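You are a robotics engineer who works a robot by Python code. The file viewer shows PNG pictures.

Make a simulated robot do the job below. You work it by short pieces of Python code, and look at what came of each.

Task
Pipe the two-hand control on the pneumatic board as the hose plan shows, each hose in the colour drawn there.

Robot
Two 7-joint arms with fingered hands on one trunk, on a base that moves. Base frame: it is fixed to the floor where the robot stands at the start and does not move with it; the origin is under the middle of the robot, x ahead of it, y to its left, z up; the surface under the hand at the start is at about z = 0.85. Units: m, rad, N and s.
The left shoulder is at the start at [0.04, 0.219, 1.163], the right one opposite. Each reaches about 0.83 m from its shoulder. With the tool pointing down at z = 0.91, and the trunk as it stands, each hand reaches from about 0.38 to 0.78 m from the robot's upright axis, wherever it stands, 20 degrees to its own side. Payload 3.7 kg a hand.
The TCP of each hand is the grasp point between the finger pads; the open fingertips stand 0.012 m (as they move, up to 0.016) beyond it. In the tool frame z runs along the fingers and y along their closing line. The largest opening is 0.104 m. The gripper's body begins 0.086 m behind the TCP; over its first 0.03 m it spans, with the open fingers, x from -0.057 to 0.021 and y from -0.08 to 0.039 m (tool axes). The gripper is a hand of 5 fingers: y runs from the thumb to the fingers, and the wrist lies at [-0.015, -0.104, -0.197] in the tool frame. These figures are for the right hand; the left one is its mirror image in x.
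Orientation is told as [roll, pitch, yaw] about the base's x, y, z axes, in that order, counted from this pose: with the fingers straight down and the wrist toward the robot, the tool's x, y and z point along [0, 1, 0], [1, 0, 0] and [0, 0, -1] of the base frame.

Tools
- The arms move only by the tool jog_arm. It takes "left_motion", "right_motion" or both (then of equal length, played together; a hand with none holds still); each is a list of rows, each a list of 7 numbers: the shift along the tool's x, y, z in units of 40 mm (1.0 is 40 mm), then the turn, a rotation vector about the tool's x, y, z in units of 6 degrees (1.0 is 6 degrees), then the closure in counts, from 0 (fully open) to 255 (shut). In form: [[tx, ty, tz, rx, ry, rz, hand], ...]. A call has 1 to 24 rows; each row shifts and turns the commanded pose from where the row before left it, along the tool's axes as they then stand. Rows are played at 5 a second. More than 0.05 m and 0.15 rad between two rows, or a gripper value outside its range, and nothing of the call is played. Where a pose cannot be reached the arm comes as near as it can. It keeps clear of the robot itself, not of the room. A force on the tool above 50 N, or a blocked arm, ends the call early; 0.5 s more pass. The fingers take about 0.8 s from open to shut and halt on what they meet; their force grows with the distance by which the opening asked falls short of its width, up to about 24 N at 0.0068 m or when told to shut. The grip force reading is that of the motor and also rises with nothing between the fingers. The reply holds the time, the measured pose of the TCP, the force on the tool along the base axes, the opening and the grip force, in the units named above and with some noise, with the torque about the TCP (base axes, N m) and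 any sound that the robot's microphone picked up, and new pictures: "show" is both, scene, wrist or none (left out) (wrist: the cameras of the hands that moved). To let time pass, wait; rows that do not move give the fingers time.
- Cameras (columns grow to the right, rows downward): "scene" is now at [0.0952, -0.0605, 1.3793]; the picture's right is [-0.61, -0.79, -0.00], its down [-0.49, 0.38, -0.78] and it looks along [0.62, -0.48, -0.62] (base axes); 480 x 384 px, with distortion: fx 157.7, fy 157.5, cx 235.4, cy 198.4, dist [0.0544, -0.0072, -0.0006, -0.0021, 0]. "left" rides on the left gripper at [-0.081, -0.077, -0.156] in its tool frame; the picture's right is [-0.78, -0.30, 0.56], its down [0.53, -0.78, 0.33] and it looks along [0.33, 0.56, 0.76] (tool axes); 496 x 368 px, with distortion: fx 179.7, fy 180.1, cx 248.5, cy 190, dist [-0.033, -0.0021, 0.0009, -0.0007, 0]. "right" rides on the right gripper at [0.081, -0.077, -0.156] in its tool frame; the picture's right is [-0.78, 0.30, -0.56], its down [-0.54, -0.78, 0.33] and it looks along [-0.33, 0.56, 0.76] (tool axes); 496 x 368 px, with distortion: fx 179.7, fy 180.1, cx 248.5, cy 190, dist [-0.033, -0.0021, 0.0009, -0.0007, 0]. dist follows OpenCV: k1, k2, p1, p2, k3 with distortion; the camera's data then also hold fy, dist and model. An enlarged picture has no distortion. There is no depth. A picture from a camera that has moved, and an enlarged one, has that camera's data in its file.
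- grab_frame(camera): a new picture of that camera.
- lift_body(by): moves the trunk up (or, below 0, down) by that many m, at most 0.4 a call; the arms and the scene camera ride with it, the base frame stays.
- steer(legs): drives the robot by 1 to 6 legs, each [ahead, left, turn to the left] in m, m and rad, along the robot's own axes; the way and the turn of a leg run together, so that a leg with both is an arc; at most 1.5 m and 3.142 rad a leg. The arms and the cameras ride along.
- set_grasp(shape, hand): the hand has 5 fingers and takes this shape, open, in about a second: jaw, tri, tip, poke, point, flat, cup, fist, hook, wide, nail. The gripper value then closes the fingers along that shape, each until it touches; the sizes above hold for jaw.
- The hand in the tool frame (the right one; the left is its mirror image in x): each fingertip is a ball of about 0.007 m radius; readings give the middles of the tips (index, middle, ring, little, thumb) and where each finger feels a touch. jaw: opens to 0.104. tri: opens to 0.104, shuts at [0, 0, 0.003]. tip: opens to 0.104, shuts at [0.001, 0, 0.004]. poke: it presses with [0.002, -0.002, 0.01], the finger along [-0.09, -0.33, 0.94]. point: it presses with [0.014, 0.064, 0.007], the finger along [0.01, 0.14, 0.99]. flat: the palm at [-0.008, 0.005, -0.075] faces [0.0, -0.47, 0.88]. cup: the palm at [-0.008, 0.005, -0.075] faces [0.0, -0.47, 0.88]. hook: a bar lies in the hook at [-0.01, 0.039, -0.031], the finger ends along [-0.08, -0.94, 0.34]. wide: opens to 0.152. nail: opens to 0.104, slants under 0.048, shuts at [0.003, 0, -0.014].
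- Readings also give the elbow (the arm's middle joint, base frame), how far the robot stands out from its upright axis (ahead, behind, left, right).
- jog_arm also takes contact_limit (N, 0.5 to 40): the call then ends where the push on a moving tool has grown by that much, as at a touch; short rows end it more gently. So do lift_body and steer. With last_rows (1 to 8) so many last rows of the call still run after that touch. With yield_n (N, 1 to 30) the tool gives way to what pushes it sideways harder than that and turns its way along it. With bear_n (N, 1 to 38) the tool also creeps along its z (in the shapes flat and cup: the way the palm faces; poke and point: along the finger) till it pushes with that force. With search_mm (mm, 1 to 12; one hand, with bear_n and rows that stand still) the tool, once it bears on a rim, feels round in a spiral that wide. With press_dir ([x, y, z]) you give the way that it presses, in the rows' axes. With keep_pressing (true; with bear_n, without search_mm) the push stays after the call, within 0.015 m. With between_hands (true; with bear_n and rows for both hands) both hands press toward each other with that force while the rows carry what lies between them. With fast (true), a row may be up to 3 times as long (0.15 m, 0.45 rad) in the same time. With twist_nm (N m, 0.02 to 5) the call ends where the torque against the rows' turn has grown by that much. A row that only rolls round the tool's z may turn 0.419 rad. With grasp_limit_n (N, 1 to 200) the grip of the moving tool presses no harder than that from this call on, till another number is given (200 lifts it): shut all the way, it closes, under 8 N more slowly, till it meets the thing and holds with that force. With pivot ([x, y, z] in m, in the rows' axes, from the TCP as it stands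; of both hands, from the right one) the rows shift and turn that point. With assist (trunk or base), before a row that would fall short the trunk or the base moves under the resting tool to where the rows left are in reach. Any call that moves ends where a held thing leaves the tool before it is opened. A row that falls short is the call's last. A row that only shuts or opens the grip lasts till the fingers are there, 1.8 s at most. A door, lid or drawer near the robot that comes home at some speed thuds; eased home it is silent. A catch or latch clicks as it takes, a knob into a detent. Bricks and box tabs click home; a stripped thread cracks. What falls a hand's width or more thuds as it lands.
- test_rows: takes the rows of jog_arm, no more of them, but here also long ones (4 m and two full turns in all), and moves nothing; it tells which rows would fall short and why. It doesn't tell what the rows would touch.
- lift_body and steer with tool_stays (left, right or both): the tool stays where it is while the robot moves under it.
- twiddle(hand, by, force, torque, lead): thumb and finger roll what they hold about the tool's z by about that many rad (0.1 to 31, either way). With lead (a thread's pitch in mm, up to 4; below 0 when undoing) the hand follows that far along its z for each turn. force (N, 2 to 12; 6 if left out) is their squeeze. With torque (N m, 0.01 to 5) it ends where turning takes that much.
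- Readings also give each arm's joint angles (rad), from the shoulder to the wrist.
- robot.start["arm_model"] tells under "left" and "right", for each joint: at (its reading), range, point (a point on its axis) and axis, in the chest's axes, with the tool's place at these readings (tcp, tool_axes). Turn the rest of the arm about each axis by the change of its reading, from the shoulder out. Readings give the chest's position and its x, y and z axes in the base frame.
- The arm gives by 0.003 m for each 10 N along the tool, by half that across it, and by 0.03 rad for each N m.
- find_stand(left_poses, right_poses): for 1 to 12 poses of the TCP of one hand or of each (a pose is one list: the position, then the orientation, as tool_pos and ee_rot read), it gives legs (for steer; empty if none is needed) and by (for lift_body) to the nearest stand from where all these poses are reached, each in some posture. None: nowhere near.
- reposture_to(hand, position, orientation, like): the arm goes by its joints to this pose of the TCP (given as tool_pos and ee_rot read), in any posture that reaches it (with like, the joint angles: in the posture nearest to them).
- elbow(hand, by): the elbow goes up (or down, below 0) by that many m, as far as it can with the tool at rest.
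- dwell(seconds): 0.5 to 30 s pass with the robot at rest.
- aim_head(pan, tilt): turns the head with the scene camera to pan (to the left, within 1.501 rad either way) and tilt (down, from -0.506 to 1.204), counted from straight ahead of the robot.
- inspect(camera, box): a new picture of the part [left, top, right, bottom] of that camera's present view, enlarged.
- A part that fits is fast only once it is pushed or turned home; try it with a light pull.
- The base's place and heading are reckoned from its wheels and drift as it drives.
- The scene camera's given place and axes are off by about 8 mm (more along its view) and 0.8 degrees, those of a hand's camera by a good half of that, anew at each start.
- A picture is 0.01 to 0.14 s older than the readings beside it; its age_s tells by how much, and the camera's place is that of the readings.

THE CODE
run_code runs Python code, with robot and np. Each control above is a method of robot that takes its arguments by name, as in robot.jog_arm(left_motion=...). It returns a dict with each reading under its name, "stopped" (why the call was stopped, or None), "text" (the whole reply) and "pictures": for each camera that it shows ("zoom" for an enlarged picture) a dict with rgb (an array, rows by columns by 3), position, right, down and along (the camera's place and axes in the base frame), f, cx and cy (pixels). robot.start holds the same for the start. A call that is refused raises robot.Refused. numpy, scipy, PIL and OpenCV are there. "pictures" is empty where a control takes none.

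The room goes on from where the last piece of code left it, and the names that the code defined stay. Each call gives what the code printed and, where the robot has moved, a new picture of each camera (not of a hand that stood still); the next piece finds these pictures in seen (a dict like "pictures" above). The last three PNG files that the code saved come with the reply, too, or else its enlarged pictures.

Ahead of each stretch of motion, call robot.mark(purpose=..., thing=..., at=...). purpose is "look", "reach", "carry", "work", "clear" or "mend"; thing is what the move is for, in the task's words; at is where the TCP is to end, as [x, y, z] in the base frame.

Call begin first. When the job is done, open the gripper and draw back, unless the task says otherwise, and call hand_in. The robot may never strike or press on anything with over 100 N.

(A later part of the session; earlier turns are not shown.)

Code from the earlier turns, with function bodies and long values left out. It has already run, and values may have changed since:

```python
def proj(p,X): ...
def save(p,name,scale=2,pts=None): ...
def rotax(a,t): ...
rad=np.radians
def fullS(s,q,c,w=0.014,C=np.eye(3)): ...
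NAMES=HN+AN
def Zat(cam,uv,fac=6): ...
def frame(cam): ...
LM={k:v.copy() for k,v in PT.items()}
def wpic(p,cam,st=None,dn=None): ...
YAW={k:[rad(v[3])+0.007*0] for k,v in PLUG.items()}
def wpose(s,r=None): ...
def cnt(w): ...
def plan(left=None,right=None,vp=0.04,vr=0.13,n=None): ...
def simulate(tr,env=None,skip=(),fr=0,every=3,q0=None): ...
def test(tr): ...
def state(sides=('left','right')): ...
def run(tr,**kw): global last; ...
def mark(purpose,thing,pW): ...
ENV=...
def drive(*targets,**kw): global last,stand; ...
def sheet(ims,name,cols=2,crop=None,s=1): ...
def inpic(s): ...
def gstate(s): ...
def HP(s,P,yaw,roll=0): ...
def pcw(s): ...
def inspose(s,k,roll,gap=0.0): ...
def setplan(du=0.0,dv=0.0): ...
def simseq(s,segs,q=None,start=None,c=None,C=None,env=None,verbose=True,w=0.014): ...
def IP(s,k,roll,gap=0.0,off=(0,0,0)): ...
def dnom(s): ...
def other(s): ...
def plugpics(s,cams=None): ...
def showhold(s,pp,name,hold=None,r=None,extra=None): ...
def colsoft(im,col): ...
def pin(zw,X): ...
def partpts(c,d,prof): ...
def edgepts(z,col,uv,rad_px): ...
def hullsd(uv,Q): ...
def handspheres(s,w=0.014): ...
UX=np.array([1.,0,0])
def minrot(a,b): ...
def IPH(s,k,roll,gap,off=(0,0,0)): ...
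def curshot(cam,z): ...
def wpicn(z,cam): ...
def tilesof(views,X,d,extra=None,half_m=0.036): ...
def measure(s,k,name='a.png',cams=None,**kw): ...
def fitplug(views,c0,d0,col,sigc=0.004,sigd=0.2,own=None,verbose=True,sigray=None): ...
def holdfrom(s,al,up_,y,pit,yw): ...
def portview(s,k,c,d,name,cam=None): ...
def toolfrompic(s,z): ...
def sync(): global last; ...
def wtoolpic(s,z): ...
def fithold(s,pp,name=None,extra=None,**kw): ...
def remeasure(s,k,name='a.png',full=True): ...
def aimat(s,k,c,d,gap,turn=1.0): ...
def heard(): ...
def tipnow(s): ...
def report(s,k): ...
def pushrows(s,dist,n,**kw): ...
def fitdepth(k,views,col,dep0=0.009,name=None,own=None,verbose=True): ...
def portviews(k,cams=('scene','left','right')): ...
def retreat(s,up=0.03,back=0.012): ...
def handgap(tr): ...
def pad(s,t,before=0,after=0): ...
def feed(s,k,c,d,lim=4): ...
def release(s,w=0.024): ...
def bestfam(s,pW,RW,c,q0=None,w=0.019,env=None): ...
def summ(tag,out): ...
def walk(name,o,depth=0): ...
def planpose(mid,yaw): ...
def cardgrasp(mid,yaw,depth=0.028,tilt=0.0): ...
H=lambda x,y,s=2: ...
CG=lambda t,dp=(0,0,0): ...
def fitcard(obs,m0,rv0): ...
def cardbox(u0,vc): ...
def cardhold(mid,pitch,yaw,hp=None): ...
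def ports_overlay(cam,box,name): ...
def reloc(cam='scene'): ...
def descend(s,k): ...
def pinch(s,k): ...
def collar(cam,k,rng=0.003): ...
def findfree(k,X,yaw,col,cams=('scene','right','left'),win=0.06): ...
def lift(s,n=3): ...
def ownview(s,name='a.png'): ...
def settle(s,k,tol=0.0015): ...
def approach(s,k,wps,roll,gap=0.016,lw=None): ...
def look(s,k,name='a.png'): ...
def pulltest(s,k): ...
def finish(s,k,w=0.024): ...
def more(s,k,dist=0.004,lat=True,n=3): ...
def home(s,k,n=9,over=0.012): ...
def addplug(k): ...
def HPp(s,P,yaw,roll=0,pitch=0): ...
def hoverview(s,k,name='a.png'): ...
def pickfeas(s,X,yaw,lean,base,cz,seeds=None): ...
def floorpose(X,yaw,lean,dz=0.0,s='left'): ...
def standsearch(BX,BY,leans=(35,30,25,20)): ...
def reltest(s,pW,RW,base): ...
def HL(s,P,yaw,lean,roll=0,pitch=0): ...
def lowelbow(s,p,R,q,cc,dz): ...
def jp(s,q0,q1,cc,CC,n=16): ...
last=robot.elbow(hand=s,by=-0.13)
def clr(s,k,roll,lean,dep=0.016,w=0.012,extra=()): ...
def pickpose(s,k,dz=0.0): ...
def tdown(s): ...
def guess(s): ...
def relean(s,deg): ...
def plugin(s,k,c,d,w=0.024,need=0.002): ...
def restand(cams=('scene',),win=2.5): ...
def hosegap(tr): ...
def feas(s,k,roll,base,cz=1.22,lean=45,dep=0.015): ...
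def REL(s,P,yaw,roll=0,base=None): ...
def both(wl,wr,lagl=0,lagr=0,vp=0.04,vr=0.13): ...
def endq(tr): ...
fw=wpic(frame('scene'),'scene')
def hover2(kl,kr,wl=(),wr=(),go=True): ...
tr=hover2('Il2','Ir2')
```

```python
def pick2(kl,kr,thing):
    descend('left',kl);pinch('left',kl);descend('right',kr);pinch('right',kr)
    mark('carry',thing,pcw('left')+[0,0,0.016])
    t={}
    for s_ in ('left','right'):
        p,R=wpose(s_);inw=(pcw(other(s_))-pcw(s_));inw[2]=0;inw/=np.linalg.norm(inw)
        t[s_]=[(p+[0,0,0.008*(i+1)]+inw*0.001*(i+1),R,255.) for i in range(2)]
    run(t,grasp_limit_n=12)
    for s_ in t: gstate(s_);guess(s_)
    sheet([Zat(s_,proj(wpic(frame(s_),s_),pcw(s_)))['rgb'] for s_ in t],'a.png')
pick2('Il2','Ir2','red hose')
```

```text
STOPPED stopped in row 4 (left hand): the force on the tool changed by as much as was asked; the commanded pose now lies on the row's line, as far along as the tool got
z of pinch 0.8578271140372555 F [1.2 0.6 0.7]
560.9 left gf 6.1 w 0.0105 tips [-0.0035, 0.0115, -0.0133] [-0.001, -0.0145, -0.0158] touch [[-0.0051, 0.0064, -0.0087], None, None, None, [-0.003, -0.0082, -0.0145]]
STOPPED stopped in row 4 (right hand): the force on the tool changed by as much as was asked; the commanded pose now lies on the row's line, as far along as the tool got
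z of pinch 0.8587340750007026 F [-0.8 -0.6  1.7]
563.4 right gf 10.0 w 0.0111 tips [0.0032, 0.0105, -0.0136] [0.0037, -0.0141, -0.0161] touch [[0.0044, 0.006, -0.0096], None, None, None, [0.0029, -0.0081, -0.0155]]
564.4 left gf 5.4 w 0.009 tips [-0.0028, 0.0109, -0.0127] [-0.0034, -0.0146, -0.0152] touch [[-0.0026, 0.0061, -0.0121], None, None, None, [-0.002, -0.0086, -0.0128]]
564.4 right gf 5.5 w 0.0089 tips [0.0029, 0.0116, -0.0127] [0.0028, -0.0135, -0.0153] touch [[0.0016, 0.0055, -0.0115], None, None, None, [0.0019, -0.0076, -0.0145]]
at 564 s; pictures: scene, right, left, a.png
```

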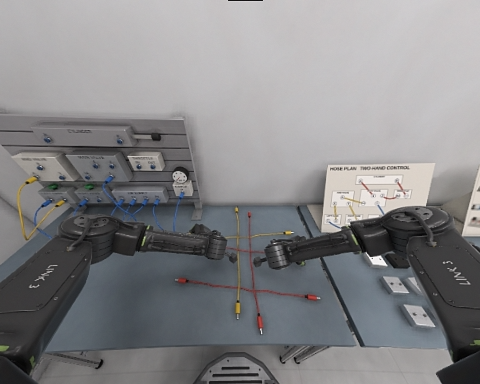

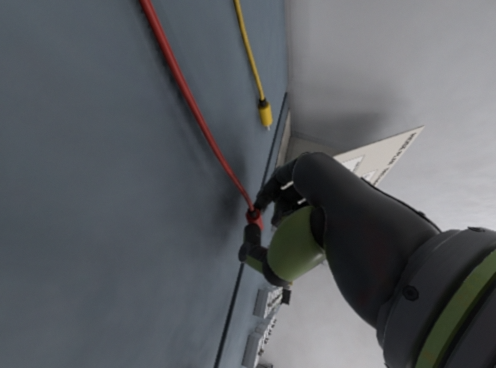

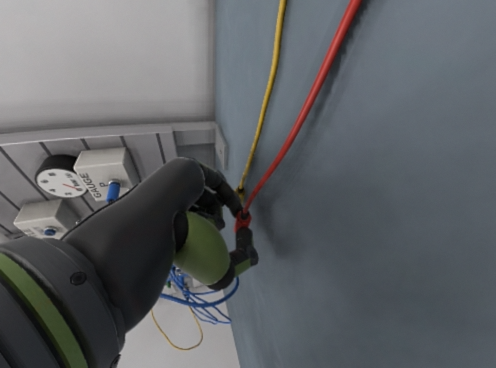

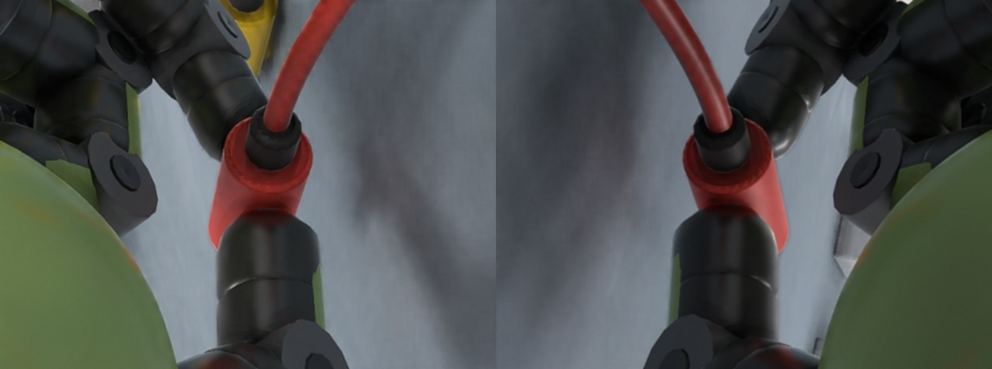

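```python
sync();print(pcw('left'),pcw('right'))
wl=[HP('left',[0.73,-0.338,0.93],80),HP('left',[0.71,-0.355,1.05],55),HP('left',[0.68,-0.37,1.17],22,-12)]
wr=[HP('right',[0.672,-0.755,0.93],-92),HP('right',[0.675,-0.70,1.05],-62),HP('right',[0.68,-0.62,1.17],-22,-8)]
tr=plan(left=wl,right=wr);simulate(tr,every=0);handgap(tr);hosegap(tr)
for bv in (-0.10,):
  for rl,rr in ((-20,-12),):
    simseq('left',[wl,('drive',0.02,bv+0.5),[HP('left',[0.77,-0.03,1.17],5,rl),IPH('left','m2',rl,0.016)],[IPH('left','m2',rl,-0.015)]])
    simseq('right',[wr,('drive',0.02,bv+0.5),[HP('right',[0.76,-0.25,1.17],-10,rr)],[HP('right',[0.79,-0.17,1.16],0,rr),IPH('right','tI',rr,0.016)],[IPH('right','tI',rr,-0.015)]])
```

```text
[ 0.7362 -0.3331  0.8755] [ 0.6716 -0.7598  0.8722]
left worst (0.0325, 'table', 'itip', 0)
right worst (0.0317, 'table', 'itip', 0)
arm gap (0.056, 'cam', 'cam', 0)
tail distance [0.39  0.384 0.369 0.351 0.334 0.318 0.303 0.288 0.274 0.26  0.247 0.237 0.233]
  left n12 [ 2.04  0.81 -1.69  2.25  1.18 -1.21  0.03] el [ 0.48 -0.06  1.33] min|q6| 1.21 lim 0.23 dq 0.16 e 0.000 (0.0339, 'table', 'itip') (0.0695, 'table', 'cam')
  drive -> [ 0.25 -0.1   1.23] (0.1431, 'rem1', 'iDIP')
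  left n7 [ 1.88  0.46 -1.68  1.53  1.57 -1.   -0.83] el [0.57 0.25 1.31] min|q6| 1.00 lim 0.31 dq 0.17 e 0.000 (0.0365, 'fitm2', 'ttip') (0.0761, 'cyl', 'flange')
  left n3 [ 1.85  0.41 -1.67  1.38  1.61 -1.   -0.95] el [0.58 0.23 1.31] min|q6| 1.00 lim 0.81 dq 0.05 e 0.000 (0.0062, 'fitm2', 'ttip') (0.0451, 'cyl', 'flange')
  right n13 [ 2.23  0.81 -1.92  2.28  1.15 -1.04  0.17] el [ 0.46 -0.93  1.37] min|q6| 1.04 lim 0.12 dq 0.16 e 0.000 (0.0317, 'table', 'itip') (0.0677, 'table', 'cam')
  drive -> [ 0.25 -0.1   1.23] (0.1625, 'fittO', 'itip')
  right n3 [ 2.19  0.88 -1.97  2.04  1.4  -0.82 -0.43] el [ 0.48 -0.55  1.35] min|q6| 0.82 lim 0.30 dq 0.21 e 0.000 (0.1105, 'thr', 'rPIP') (0.1821, 'thr', 'flange')
  right n6 [ 1.99  0.51 -1.87  1.58  1.73 -0.75 -0.83] el [ 0.56 -0.45  1.34] min|q6| 0.71 lim 0.50 dq 0.14 e 0.000 (0.0367, 'fittI', 'ttip') (0.078, 'fitcB', 'flange')
  right n3 [ 1.94  0.46 -1.84  1.42  1.79 -0.77 -0.96] el [ 0.57 -0.44  1.33] min|q6| 0.76 lim 0.70 dq 0.05 e 0.000 (0.0069, 'fittI', 'ttip') (0.0489, 'cyl', 'flange')
at 564 s; pictures: none, as the robot has not moved
```

```python
mark('carry','red hose to MAIN VALVE 2 and THROTTLE IN',LM['m2']-UX*0.04)
run(tr,grasp_limit_n=12);gstate('left');gstate('right')
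if not last['stopped'] and last['left_grip_width']>0.006 and last['right_grip_width']>0.006:
    drive((0.25,-0.10,0));sync();restand(cams=('scene','left','right'))
    for s_ in ('left','right'): fithold(s_,plugpics(s_),s_[0]+'_hold.png')
    s='left';k='m2'
    tr=approach(s,k,[HP('left',[0.77,-0.03,1.17],5,-20)],-20,lw=[HP('right',[0.75,-0.26,1.17],-10,-10)]);hosegap(tr)
```

```text
568.1 left gf 5.3 w 0.009 tips [-0.0028, 0.0109, -0.0127] [-0.0034, -0.0146, -0.0152] touch [[-0.002, 0.0056, -0.0116], None, None, None, [-0.0024, -0.008, -0.0131]]
568.1 right gf 5.3 w 0.0084 tips [0.0029, 0.0116, -0.0127] [0.0014, -0.0137, -0.015] touch [[0.0009, 0.0057, -0.011], None, None, None, [0.0025, -0.0085, -0.0137]]
legs [[ 0.018  0.4   -0.004]]
at [ 0.2461 -0.0923  1.2287] 0.005518288568075959 None
scene 7 ['cA', 'R2', 'm4', 'm2', 'tI', 'cB', 'tO']
left 7 ['cB', 'tO', 'cA', 'tI', 'aA', 'aY', 'R2']
right 6 ['m14', 'R2', 'm2', 'aY', 'm4', 'cA']
stand [ 0.248 -0.1    1.229] new obs 20
  fit sd mm [0.37 0.2  0.22] deg [0.3 0.2] offs [-0.   0.   0.1  0.5 -0.6  0.3  0.2  0.4  0.1] inl [223, 179, 32] [380, 292, 93]
left hold: along 1.3 up -3.6 y -1.0 mm; pitch up 2.5, toward fingers -0.9 deg tip [0.7199 0.0427 1.1667] dir [0.9243 0.3786 0.0473]
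  fit sd mm [0.38 0.2  0.21] deg [0.3 0.2] offs [ 0.   0.1  0.2  0.  -0.2  0.1 -0.4 -0.2  0.1] inl [211, 192, 13] [392, 312, 57]
right hold: along 3.3 up -0.9 y 0.9 mm; pitch up 2.3, toward fingers -0.0 deg tip [ 0.7225 -0.2322  1.1697] dir [ 0.9263 -0.3744  0.0414]
left worst (0.0356, 'fitm2', 'itip', 7)
right worst (0.1211, 'thr', 'rPIP', 7)
arm gap (0.09, 'iPIP', 'iPIP', 3)
tail distance [0.236 0.229 0.222 0.216 0.214 0.218 0.221 0.223]
at 572 s; pictures: scene, right, left, l_hold.png, r_hold.png
```

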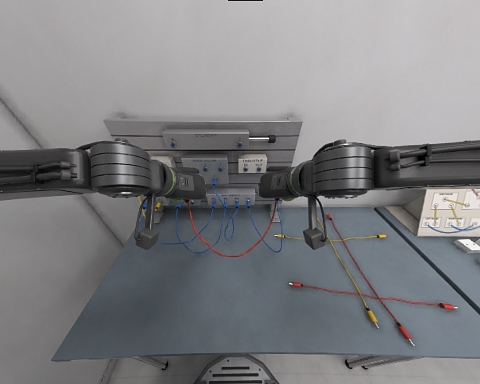

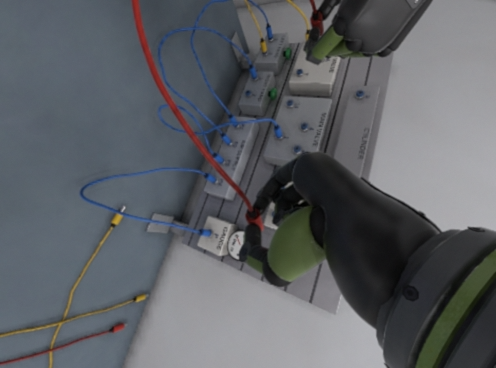

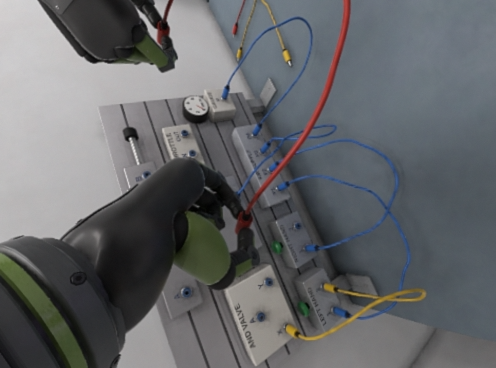

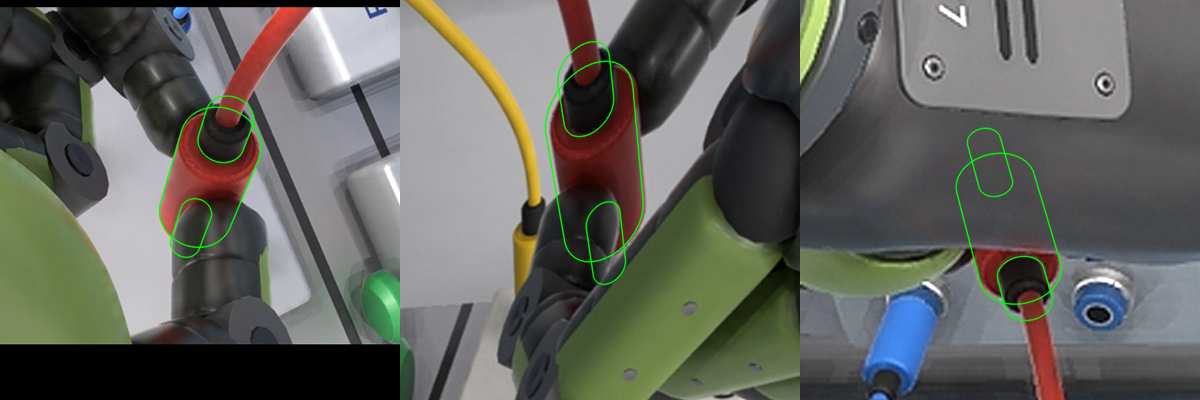

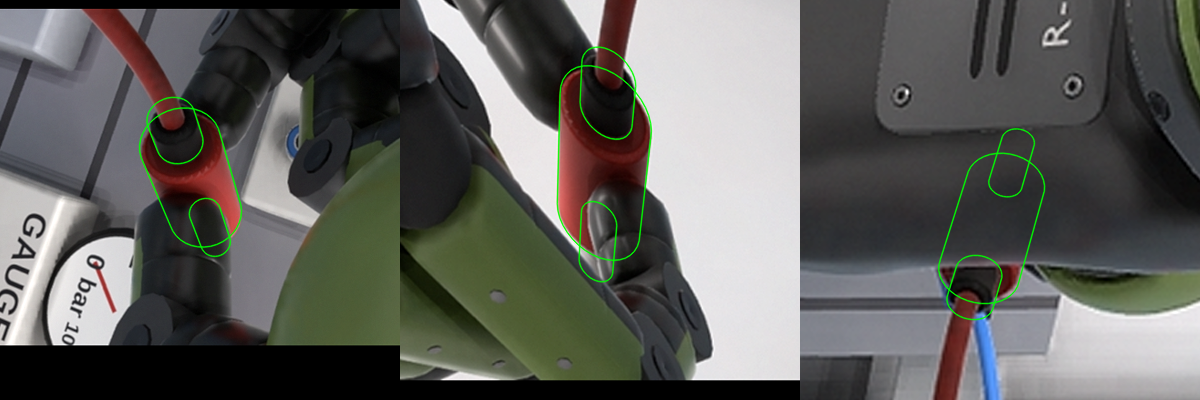

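```python
mark('carry','red hose to MAIN VALVE 2',IPH(s,k,-20,0.016)[0])
run(tr);c_,d_=look(s,k);state()
```

```text
scene 7 ['aA', 'aY', 'R2', 'm4', 'tI', 'cB', 'tO']
left 3 ['m4', 'm14', 'R2']
right 4 ['m14', 'R2', 'aA', 'aY']
  fit sd mm [0.44 0.22 0.27] deg [0.3 0.4] offs [-0.  -0.   0.2  0.6 -0.4 -0.  -0.2  0.1 -0. ] inl [207, 59, 31] [384, 143, 106]
left hold: along 1.7 up -3.0 y -0.5 mm; pitch up 3.8, toward fingers -1.7 deg tip [ 0.8591 -0.0493  1.1502] dir [0.9996 0.009  0.026 ]
port - tip (mm) [16.   0.5  0.1] tilt deg [0.5 1.5]
collar left m2 score 0.67 offset mm [-0.5  0.2]
port - tip [16.  -0.   0.3]
left p [ 0.8417 -0.0487  1.1433] d [ 0.9989  0.0045 -0.0471] F [-0.6  0.4 -0.8] w 0.0084 gf 5.5 
   q [ 1.85  0.48 -1.66  1.57  1.46 -1.   -0.77] el [0.568 0.248 1.307] (0.0816, 'cyl', 'flange')
right p [ 0.7613 -0.2609  1.1611] d [ 0.9849 -0.1731  0.0002] F [-0.1  0.6 -0.5] w 0.0084 gf 5.2 
   q [ 2.15  0.93 -1.92  2.07  1.39 -0.82 -0.43] el [ 0.464 -0.561  1.337] (0.1948, 'thr', 'flange')
t 574.2 chest [ 0.2486 -0.1017  1.2285] stopped None {'left_touch': [[-0.0039, 0.0047, -0.013], None, None, None, [-0.0041, -0.0079, -0.0134]], 'right_touch': [[0.0004, 0.0054, -0.0103], None, None, None, [0.002, -0.0087, -0.0146]]}
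at 574 s; pictures: scene, right, left, a.png, b.png
```

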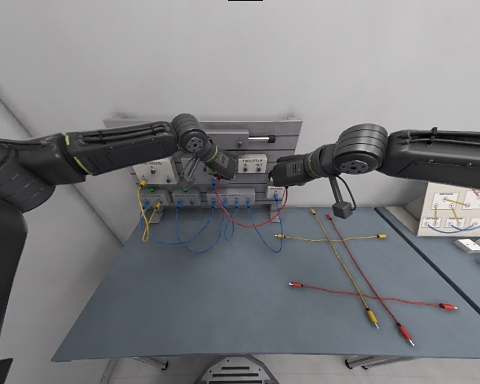

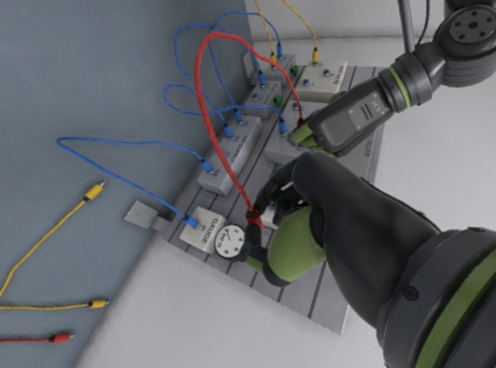

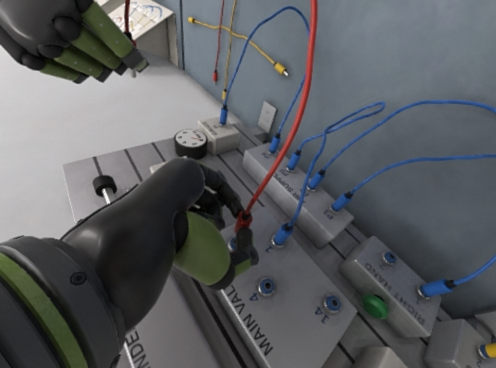

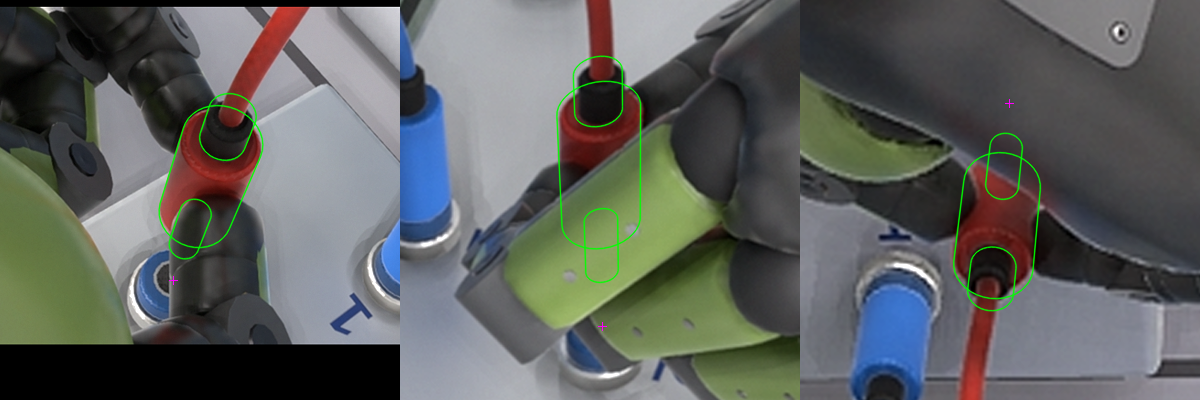

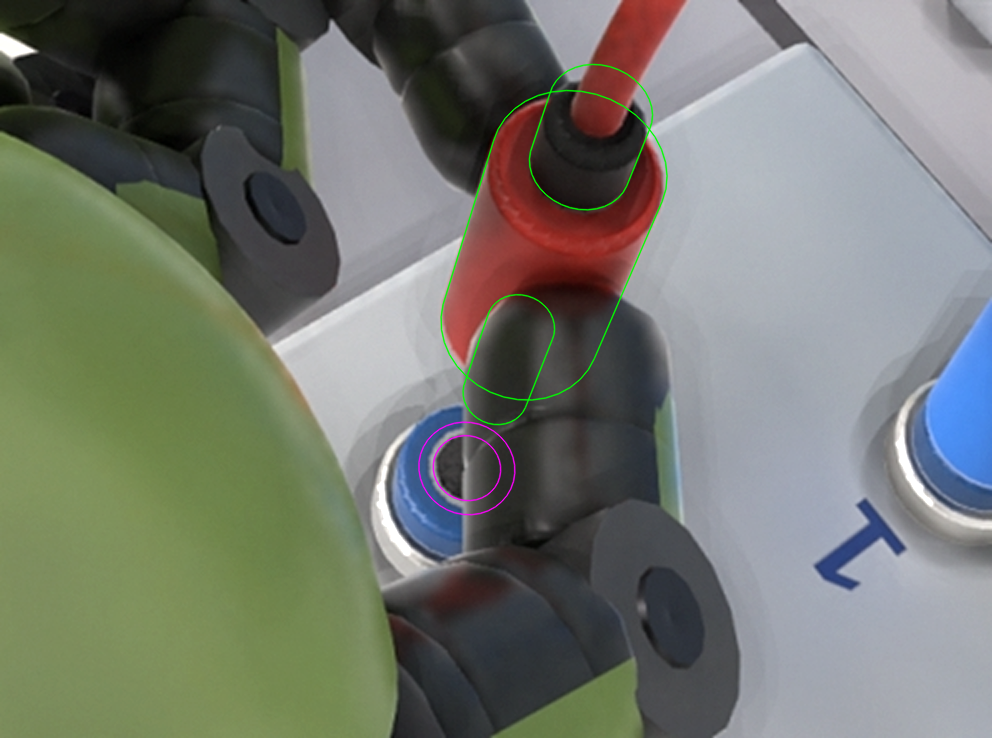

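```python
ok=plugin(s,k,c_,d_,w=0.024);print(ok);ownview(s)
```

```text
clearance at home (0.0111, 'main', 'rDIP')
STOPPED stopped in row 9 (left hand): the force on the tool changed by as much as was asked; the commanded pose now lies on the row's line, as far along as the tool got
t 576.6 depth 5.0 lat [-0.6 -0.2] F [-1.5  1.7 -0.5] gf 8.9 [] stopped in row 9 (left hand): the force on the tool changed by as much as was asked; the commanded pose now lies on the row's line, as far along as the tool got
t 578.8 depth 17.4 lat [-0.7 -0.7] F [-18.1   2.8  -1.9] gf 23.9 ['heard: snap'] None
t 580.0 depth 15.7 lat [-0.3  0.3] F [3.6 1.  0.2] gf 23.9 [] None
581.0 left gf 0.1 w 0.0245 tips [-0.0033, 0.0194, -0.0149] [-0.0036, -0.0226, -0.0145] touch [None, None, None, None, None]
True
at 581 s; pictures: scene, left, a.png
```

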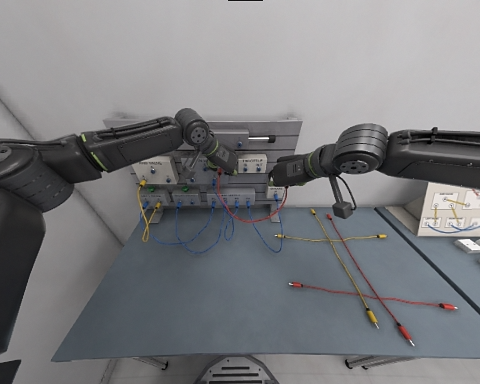

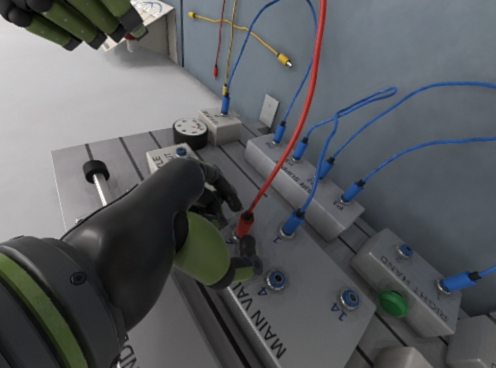

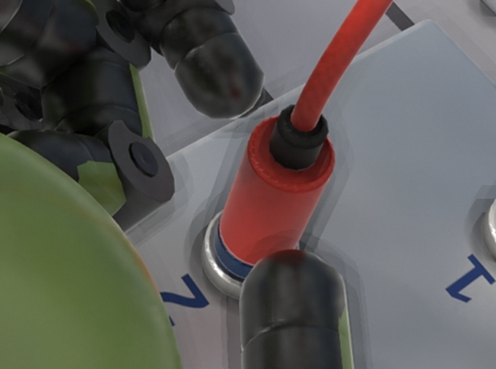

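```python
addplug('m2')
s='right';k='tI'
tr=both([retreat('left'),HP('left',[0.78,0.02,1.20],8,-15),HP('left',[0.72,0.09,1.19],20,-10)],[HP('right',[0.79,-0.19,1.16],0,-12),IPH(s,k,-12,0.016)],lagr=3,vp=0.03,vr=0.11)
simulate(tr,every=0);handgap(tr)
mark('carry','red hose to THROTTLE IN',IPH(s,k,-12,0.016)[0])
run(tr,grasp_limit_n=12);c_,d_=look(s,k);state()
```

```text
left worst (0.0061, 'plm2', 'ttip', 0)
right worst (0.0375, 'fittI', 'itip', 9)
arm gap (0.103, 'iMCP', 'iPIP', 1)
scene 5 ['m14', 'cA', 'R2', 'm4', 'cB']
left 5 ['cB', 'm14', 'aA', 'aY', 'R2']
right 7 ['tO', 'm14', 'R2', 'tI', 'aA', 'aY', 'cA']
  fit sd mm [0.43 0.23 0.25] deg [0.4 0.3] offs [ 0.  -0.   0.2 -0.5 -0.3 -0.1  0.2  0.4  0. ] inl [215, 74, 31] [383, 146, 96]
right hold: along 2.7 up -0.9 y -0.0 mm; pitch up 3.4, toward fingers -3.6 deg tip [ 0.8576 -0.1468  1.1478] dir [ 0.9979 -0.0549  0.0353]
port - tip (mm) [17.5  4.   0.6] tilt deg [-3.1  2. ]
collar right tI score 0.87 offset mm [ 0.2 -0. ]
port - tip [17.5  4.2  0.6]
left p [0.7303 0.0973 1.1822] d [ 0.94    0.3412 -0.0021] F [-0.2 -0.5  1. ] w 0.0243 gf 0.0 
   q [ 1.99  1.04 -1.58  2.17  1.32 -1.14 -0.31] el [0.451 0.386 1.292] (0.1794, 'wall', 'elbow')
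right p [ 0.8398 -0.1456  1.139 ] d [ 0.9993 -0.0056 -0.0364] F [-0.9 -0.   0.4] w 0.0084 gf 5.4 
   q [ 1.99  0.52 -1.86  1.62  1.58 -0.74 -0.7 ] el [ 0.552 -0.455  1.333] (0.0848, 'fitcB', 'flange')
t 584.1 chest [ 0.249  -0.0991  1.2206] stopped None {'right_touch': [[0.0029, 0.0057, -0.0132], None, None, None, [0.0024, -0.0079, -0.0149]]}
at 584 s; pictures: scene, right, left, a.png, b.png
```

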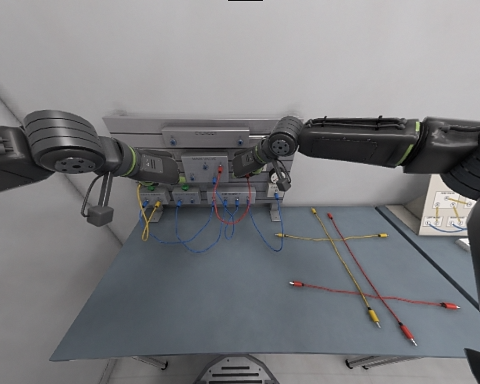

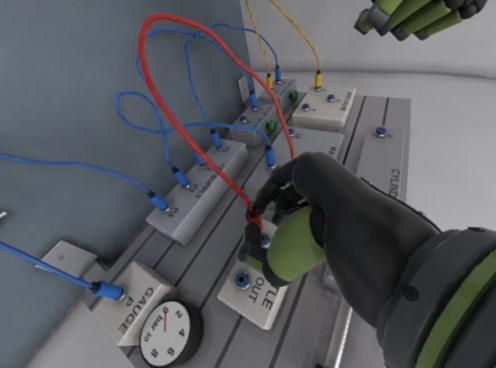

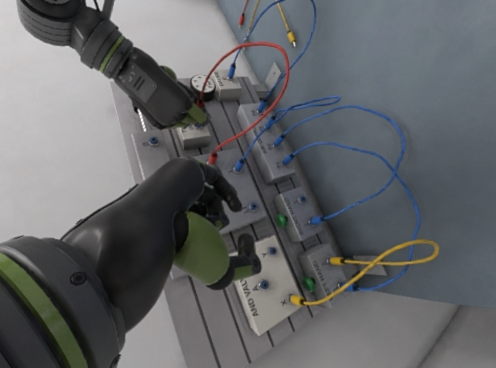

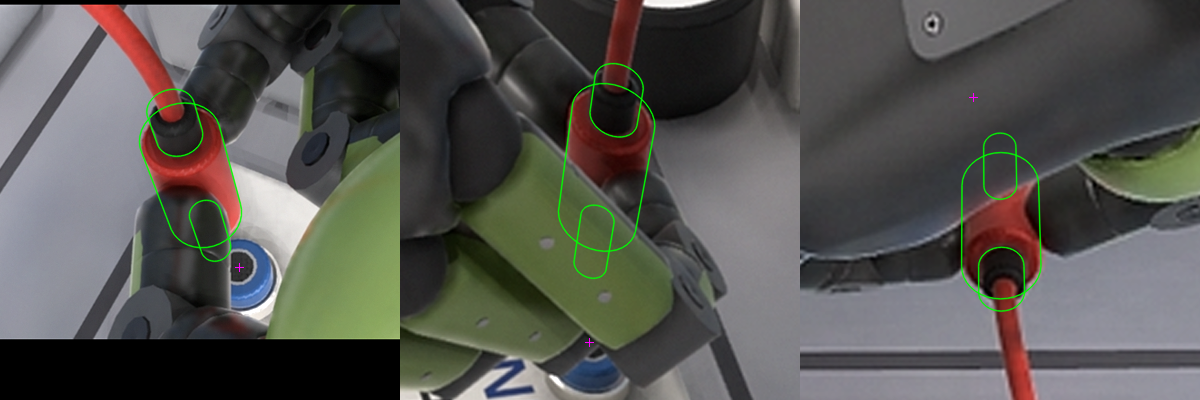

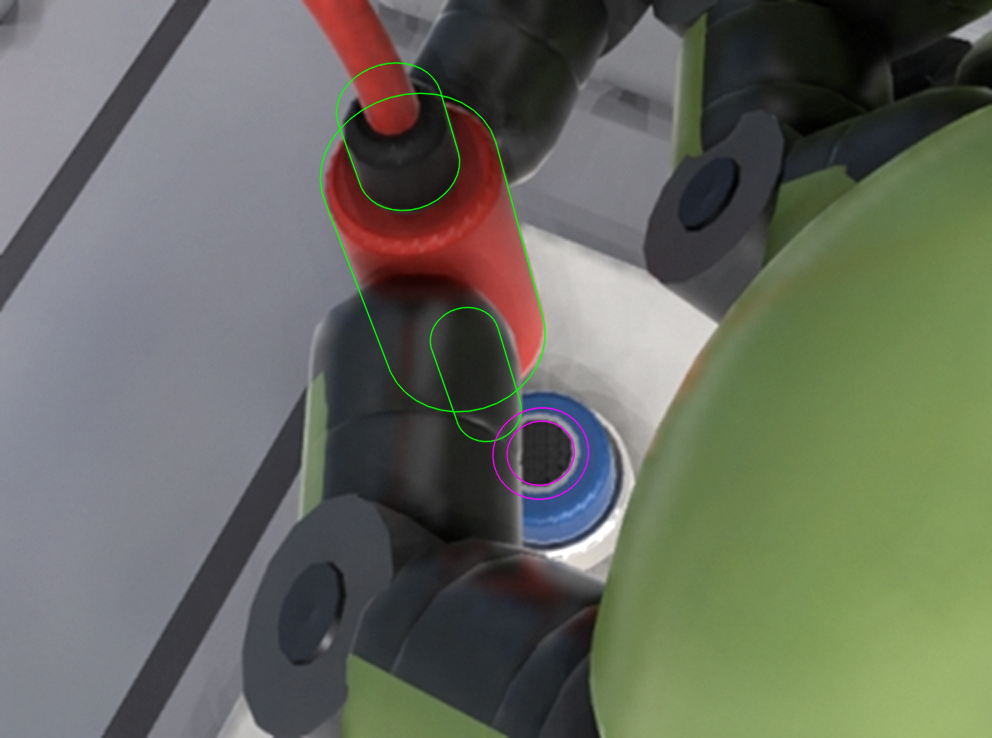

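```python
ok=plugin(s,k,c_,d_,w=0.024);print(ok);ownview(s)
```

```text
clearance at home (0.0106, 'thr', 'lDIP')
STOPPED stopped in row 9 (right hand): the force on the tool changed by as much as was asked; the commanded pose now lies on the row's line, as far along as the tool got
t 586.5 depth 5.7 lat [-1.9  0.5] F [ 0.5 -0.5 -0.9] gf 10.0 [] stopped in row 9 (right hand): the force on the tool changed by as much as was asked; the commanded pose now lies on the row's line, as far along as the tool got
t 588.6 depth 16.0 lat [-0.8  1.1] F [-16.   -2.2  -0.1] gf 23.8 ['heard: snap'] None
t 590.1 depth 13.6 lat [-1.6 -0.3] F [ 2.5 -1.6  0.1] gf 24.2 [] None
591.2 right gf 0.1 w 0.026 tips [0.0019, 0.0199, -0.0143] [0.0022, -0.0205, -0.0151] touch [None, None, None, None, None]
True
at 591 s; pictures: scene, right, a.png
```

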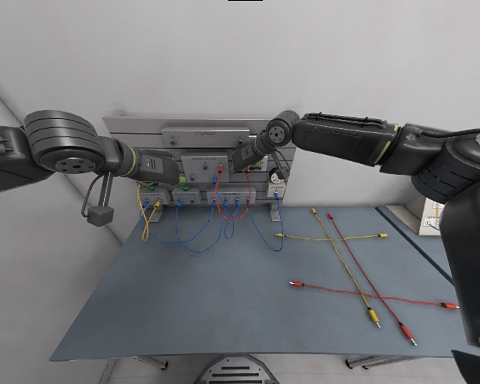

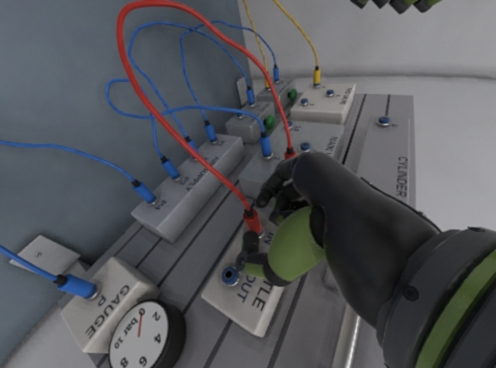

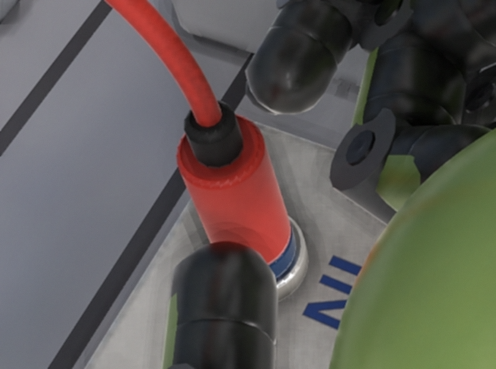

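```python
addplug('tI')
RL=[0.45,0.17,1.17];RR=[0.42,-0.24,1.17]
wr=[retreat('right'),HP('right',[0.77,-0.22,1.20],-20,-8),REL('right',RR,-75)]
wl=[REL('left',RL,40)]
tr=both(wl,wr,lagl=3);simulate(tr,every=0);handgap(tr);Q=endq(tr)
print(ENV['back'],ENV['parked'])
def pickcheck(kl,kr,base,Q,yl=40,yr=-75,wl=(),wr=()):
    print(base);c=np.array([base[0],base[1],1.22]);C=rotax([0,0,1],rad(base[2]))
    a=simseq('left',[list(wl)+[pickpose('left',kl,0.06),pickpose('left',kl,0.0)]],q=Q['left'],start=REL('left',RL,yl,base=base),c=c,C=C,env={k:v for k,v in ENV.items() if k!='table'})
    b=simseq('right',[list(wr)+[pickpose('right',kr,0.06),pickpose('right',kr,0.0)]],q=Q['right'],start=REL('right',RR,yr,base=base),c=c,C=C,env={k:v for k,v in ENV.items() if k!='table'})
    Sa=fullS('left',a,c,0.02,C)[0];Sb=fullS('right',b,c,0.02,C)[0]
    print('  gap',round(float((np.linalg.norm(Sa[:,None,:3]-Sb[None,:,:3],axis=2)-Sa[:,None,3]-Sb[None,:,3]).min()),3))
for base in [(0.27,-0.28,-40),(0.25,-0.22,-42),(0.27,-0.2,-45),(0.27,-0.15,-50)]: pickcheck('Gf','Gn',base,Q)
```

```text
left worst (0.1366, 'fitcA', 'lPIP', 0)
right worst (0.0091, 'pltI', 'ttip', 0)
arm gap (0.144, 'iPIP', 'iMCP', 0)
(array([ 1.0525, -1.    ,  1.5   ]), array([0.0475, 2.    , 1.5   ]), None) (array([ 0.865, -1.08 ,  0.983]), array([0.153, 0.211, 0.003]), array([[ 0.4912,  0.    , -0.8711],
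       [ 0.    ,  1.    ,  0.    ],
       [ 0.8711,  0.    ,  0.4912]]))
(0.27, -0.28, -40)
  left n13 [ 1.25  0.66 -1.79  1.27  0.27 -0.53  0.45] el [ 0.75 -0.16  1.13] min|q6| 0.53 lim 0.19 dq 0.15 e 0.000 (0.02, 'apron', 'itip') (0.0178, 'regP', 'fore')
  right n13 [ 1.43 -0.31 -2.22  1.22  1.73 -1.92  2.18] el [ 0.46 -0.57  1.17] min|q6| 1.70 lim 0.02 dq 0.20 e 0.000 (0.02, 'apron', 'itip') (0.0561, 'apron', 'cam')
  gap 0.057
(0.25, -0.22, -42)
  left n13 [ 1.27  0.5  -1.8   0.98  0.42 -0.45  0.35] el [ 0.72 -0.16  1.13] min|q6| 0.45 lim 0.19 dq 0.19 e 0.000 (0.02, 'apron', 'itip') (0.0276, 'regP', 'fore')
  right n13 [ 1.42 -0.27 -2.23  1.08  1.61 -1.92  1.98] el [ 0.42 -0.53  1.16] min|q6| 1.69 lim 0.02 dq 0.17 e 0.000 (0.02, 'apron', 'itip') (0.0561, 'apron', 'cam')
  gap 0.057
(0.27, -0.2, -45)
  left n13 [ 1.27  0.54 -1.8   1.08  0.35 -0.53  0.44] el [ 0.75 -0.16  1.13] min|q6| 0.53 lim 0.19 dq 0.17 e 0.000 (0.02, 'apron', 'itip') (0.0147, 'retI', 'elbow')
  right n12 [ 1.43 -0.24 -2.21  1.14  1.56 -1.92  1.97] el [ 0.42 -0.53  1.17] min|q6| 1.69 lim 0.02 dq 0.18 e 0.000 (0.02, 'apron', 'itip') (0.0561, 'apron', 'cam')
  gap 0.057
(0.27, -0.15, -50)
  left n13 [ 1.27  0.51 -1.81  0.97  0.4  -0.53  0.44] el [ 0.75 -0.16  1.13] min|q6| 0.53 lim 0.19 dq 0.19 e 0.000 (0.02, 'apron', 'itip') (0.0122, 'retI', 'elbow')
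  right n12 [ 1.39 -0.26 -2.19  1.    1.42 -1.91  1.78] el [ 0.39 -0.48  1.16] min|q6| 1.69 lim 0.02 dq 0.20 e 0.000 (0.02, 'apron', 'itip') (0.0561, 'apron', 'cam')
  gap 0.057
at 591 s; pictures: none, as the robot has not moved
```

```python
print(NAMES)
f={c:frame(c) for c in ('scene','left','right')}
save(Zat('scene',(235,200),3),'a.png',2);save(f['left'],'b.png',2);save(f['right'],'c.png',2)
```

```text
['itip', 'iDIP', 'iPIP', 'iPP', 'iMCP', 'ttip', 'tIP', 'tMP', 'tCMC', 'mPIP', 'mDIP', 'rPIP', 'rDIP', 'lPIP', 'lDIP', 'lPP', 'palm1', 'palm2', 'palm3', 'palm4', 'flange', 'j7', 'wrist', 'cam', 'brk', 'fore', 'fore', 'fore', 'fore', 'fore', 'fore', 'elbow', 'upper', 'upper', 'upper', 'upper']
at 591 s; pictures: a.png, b.png, c.png
```

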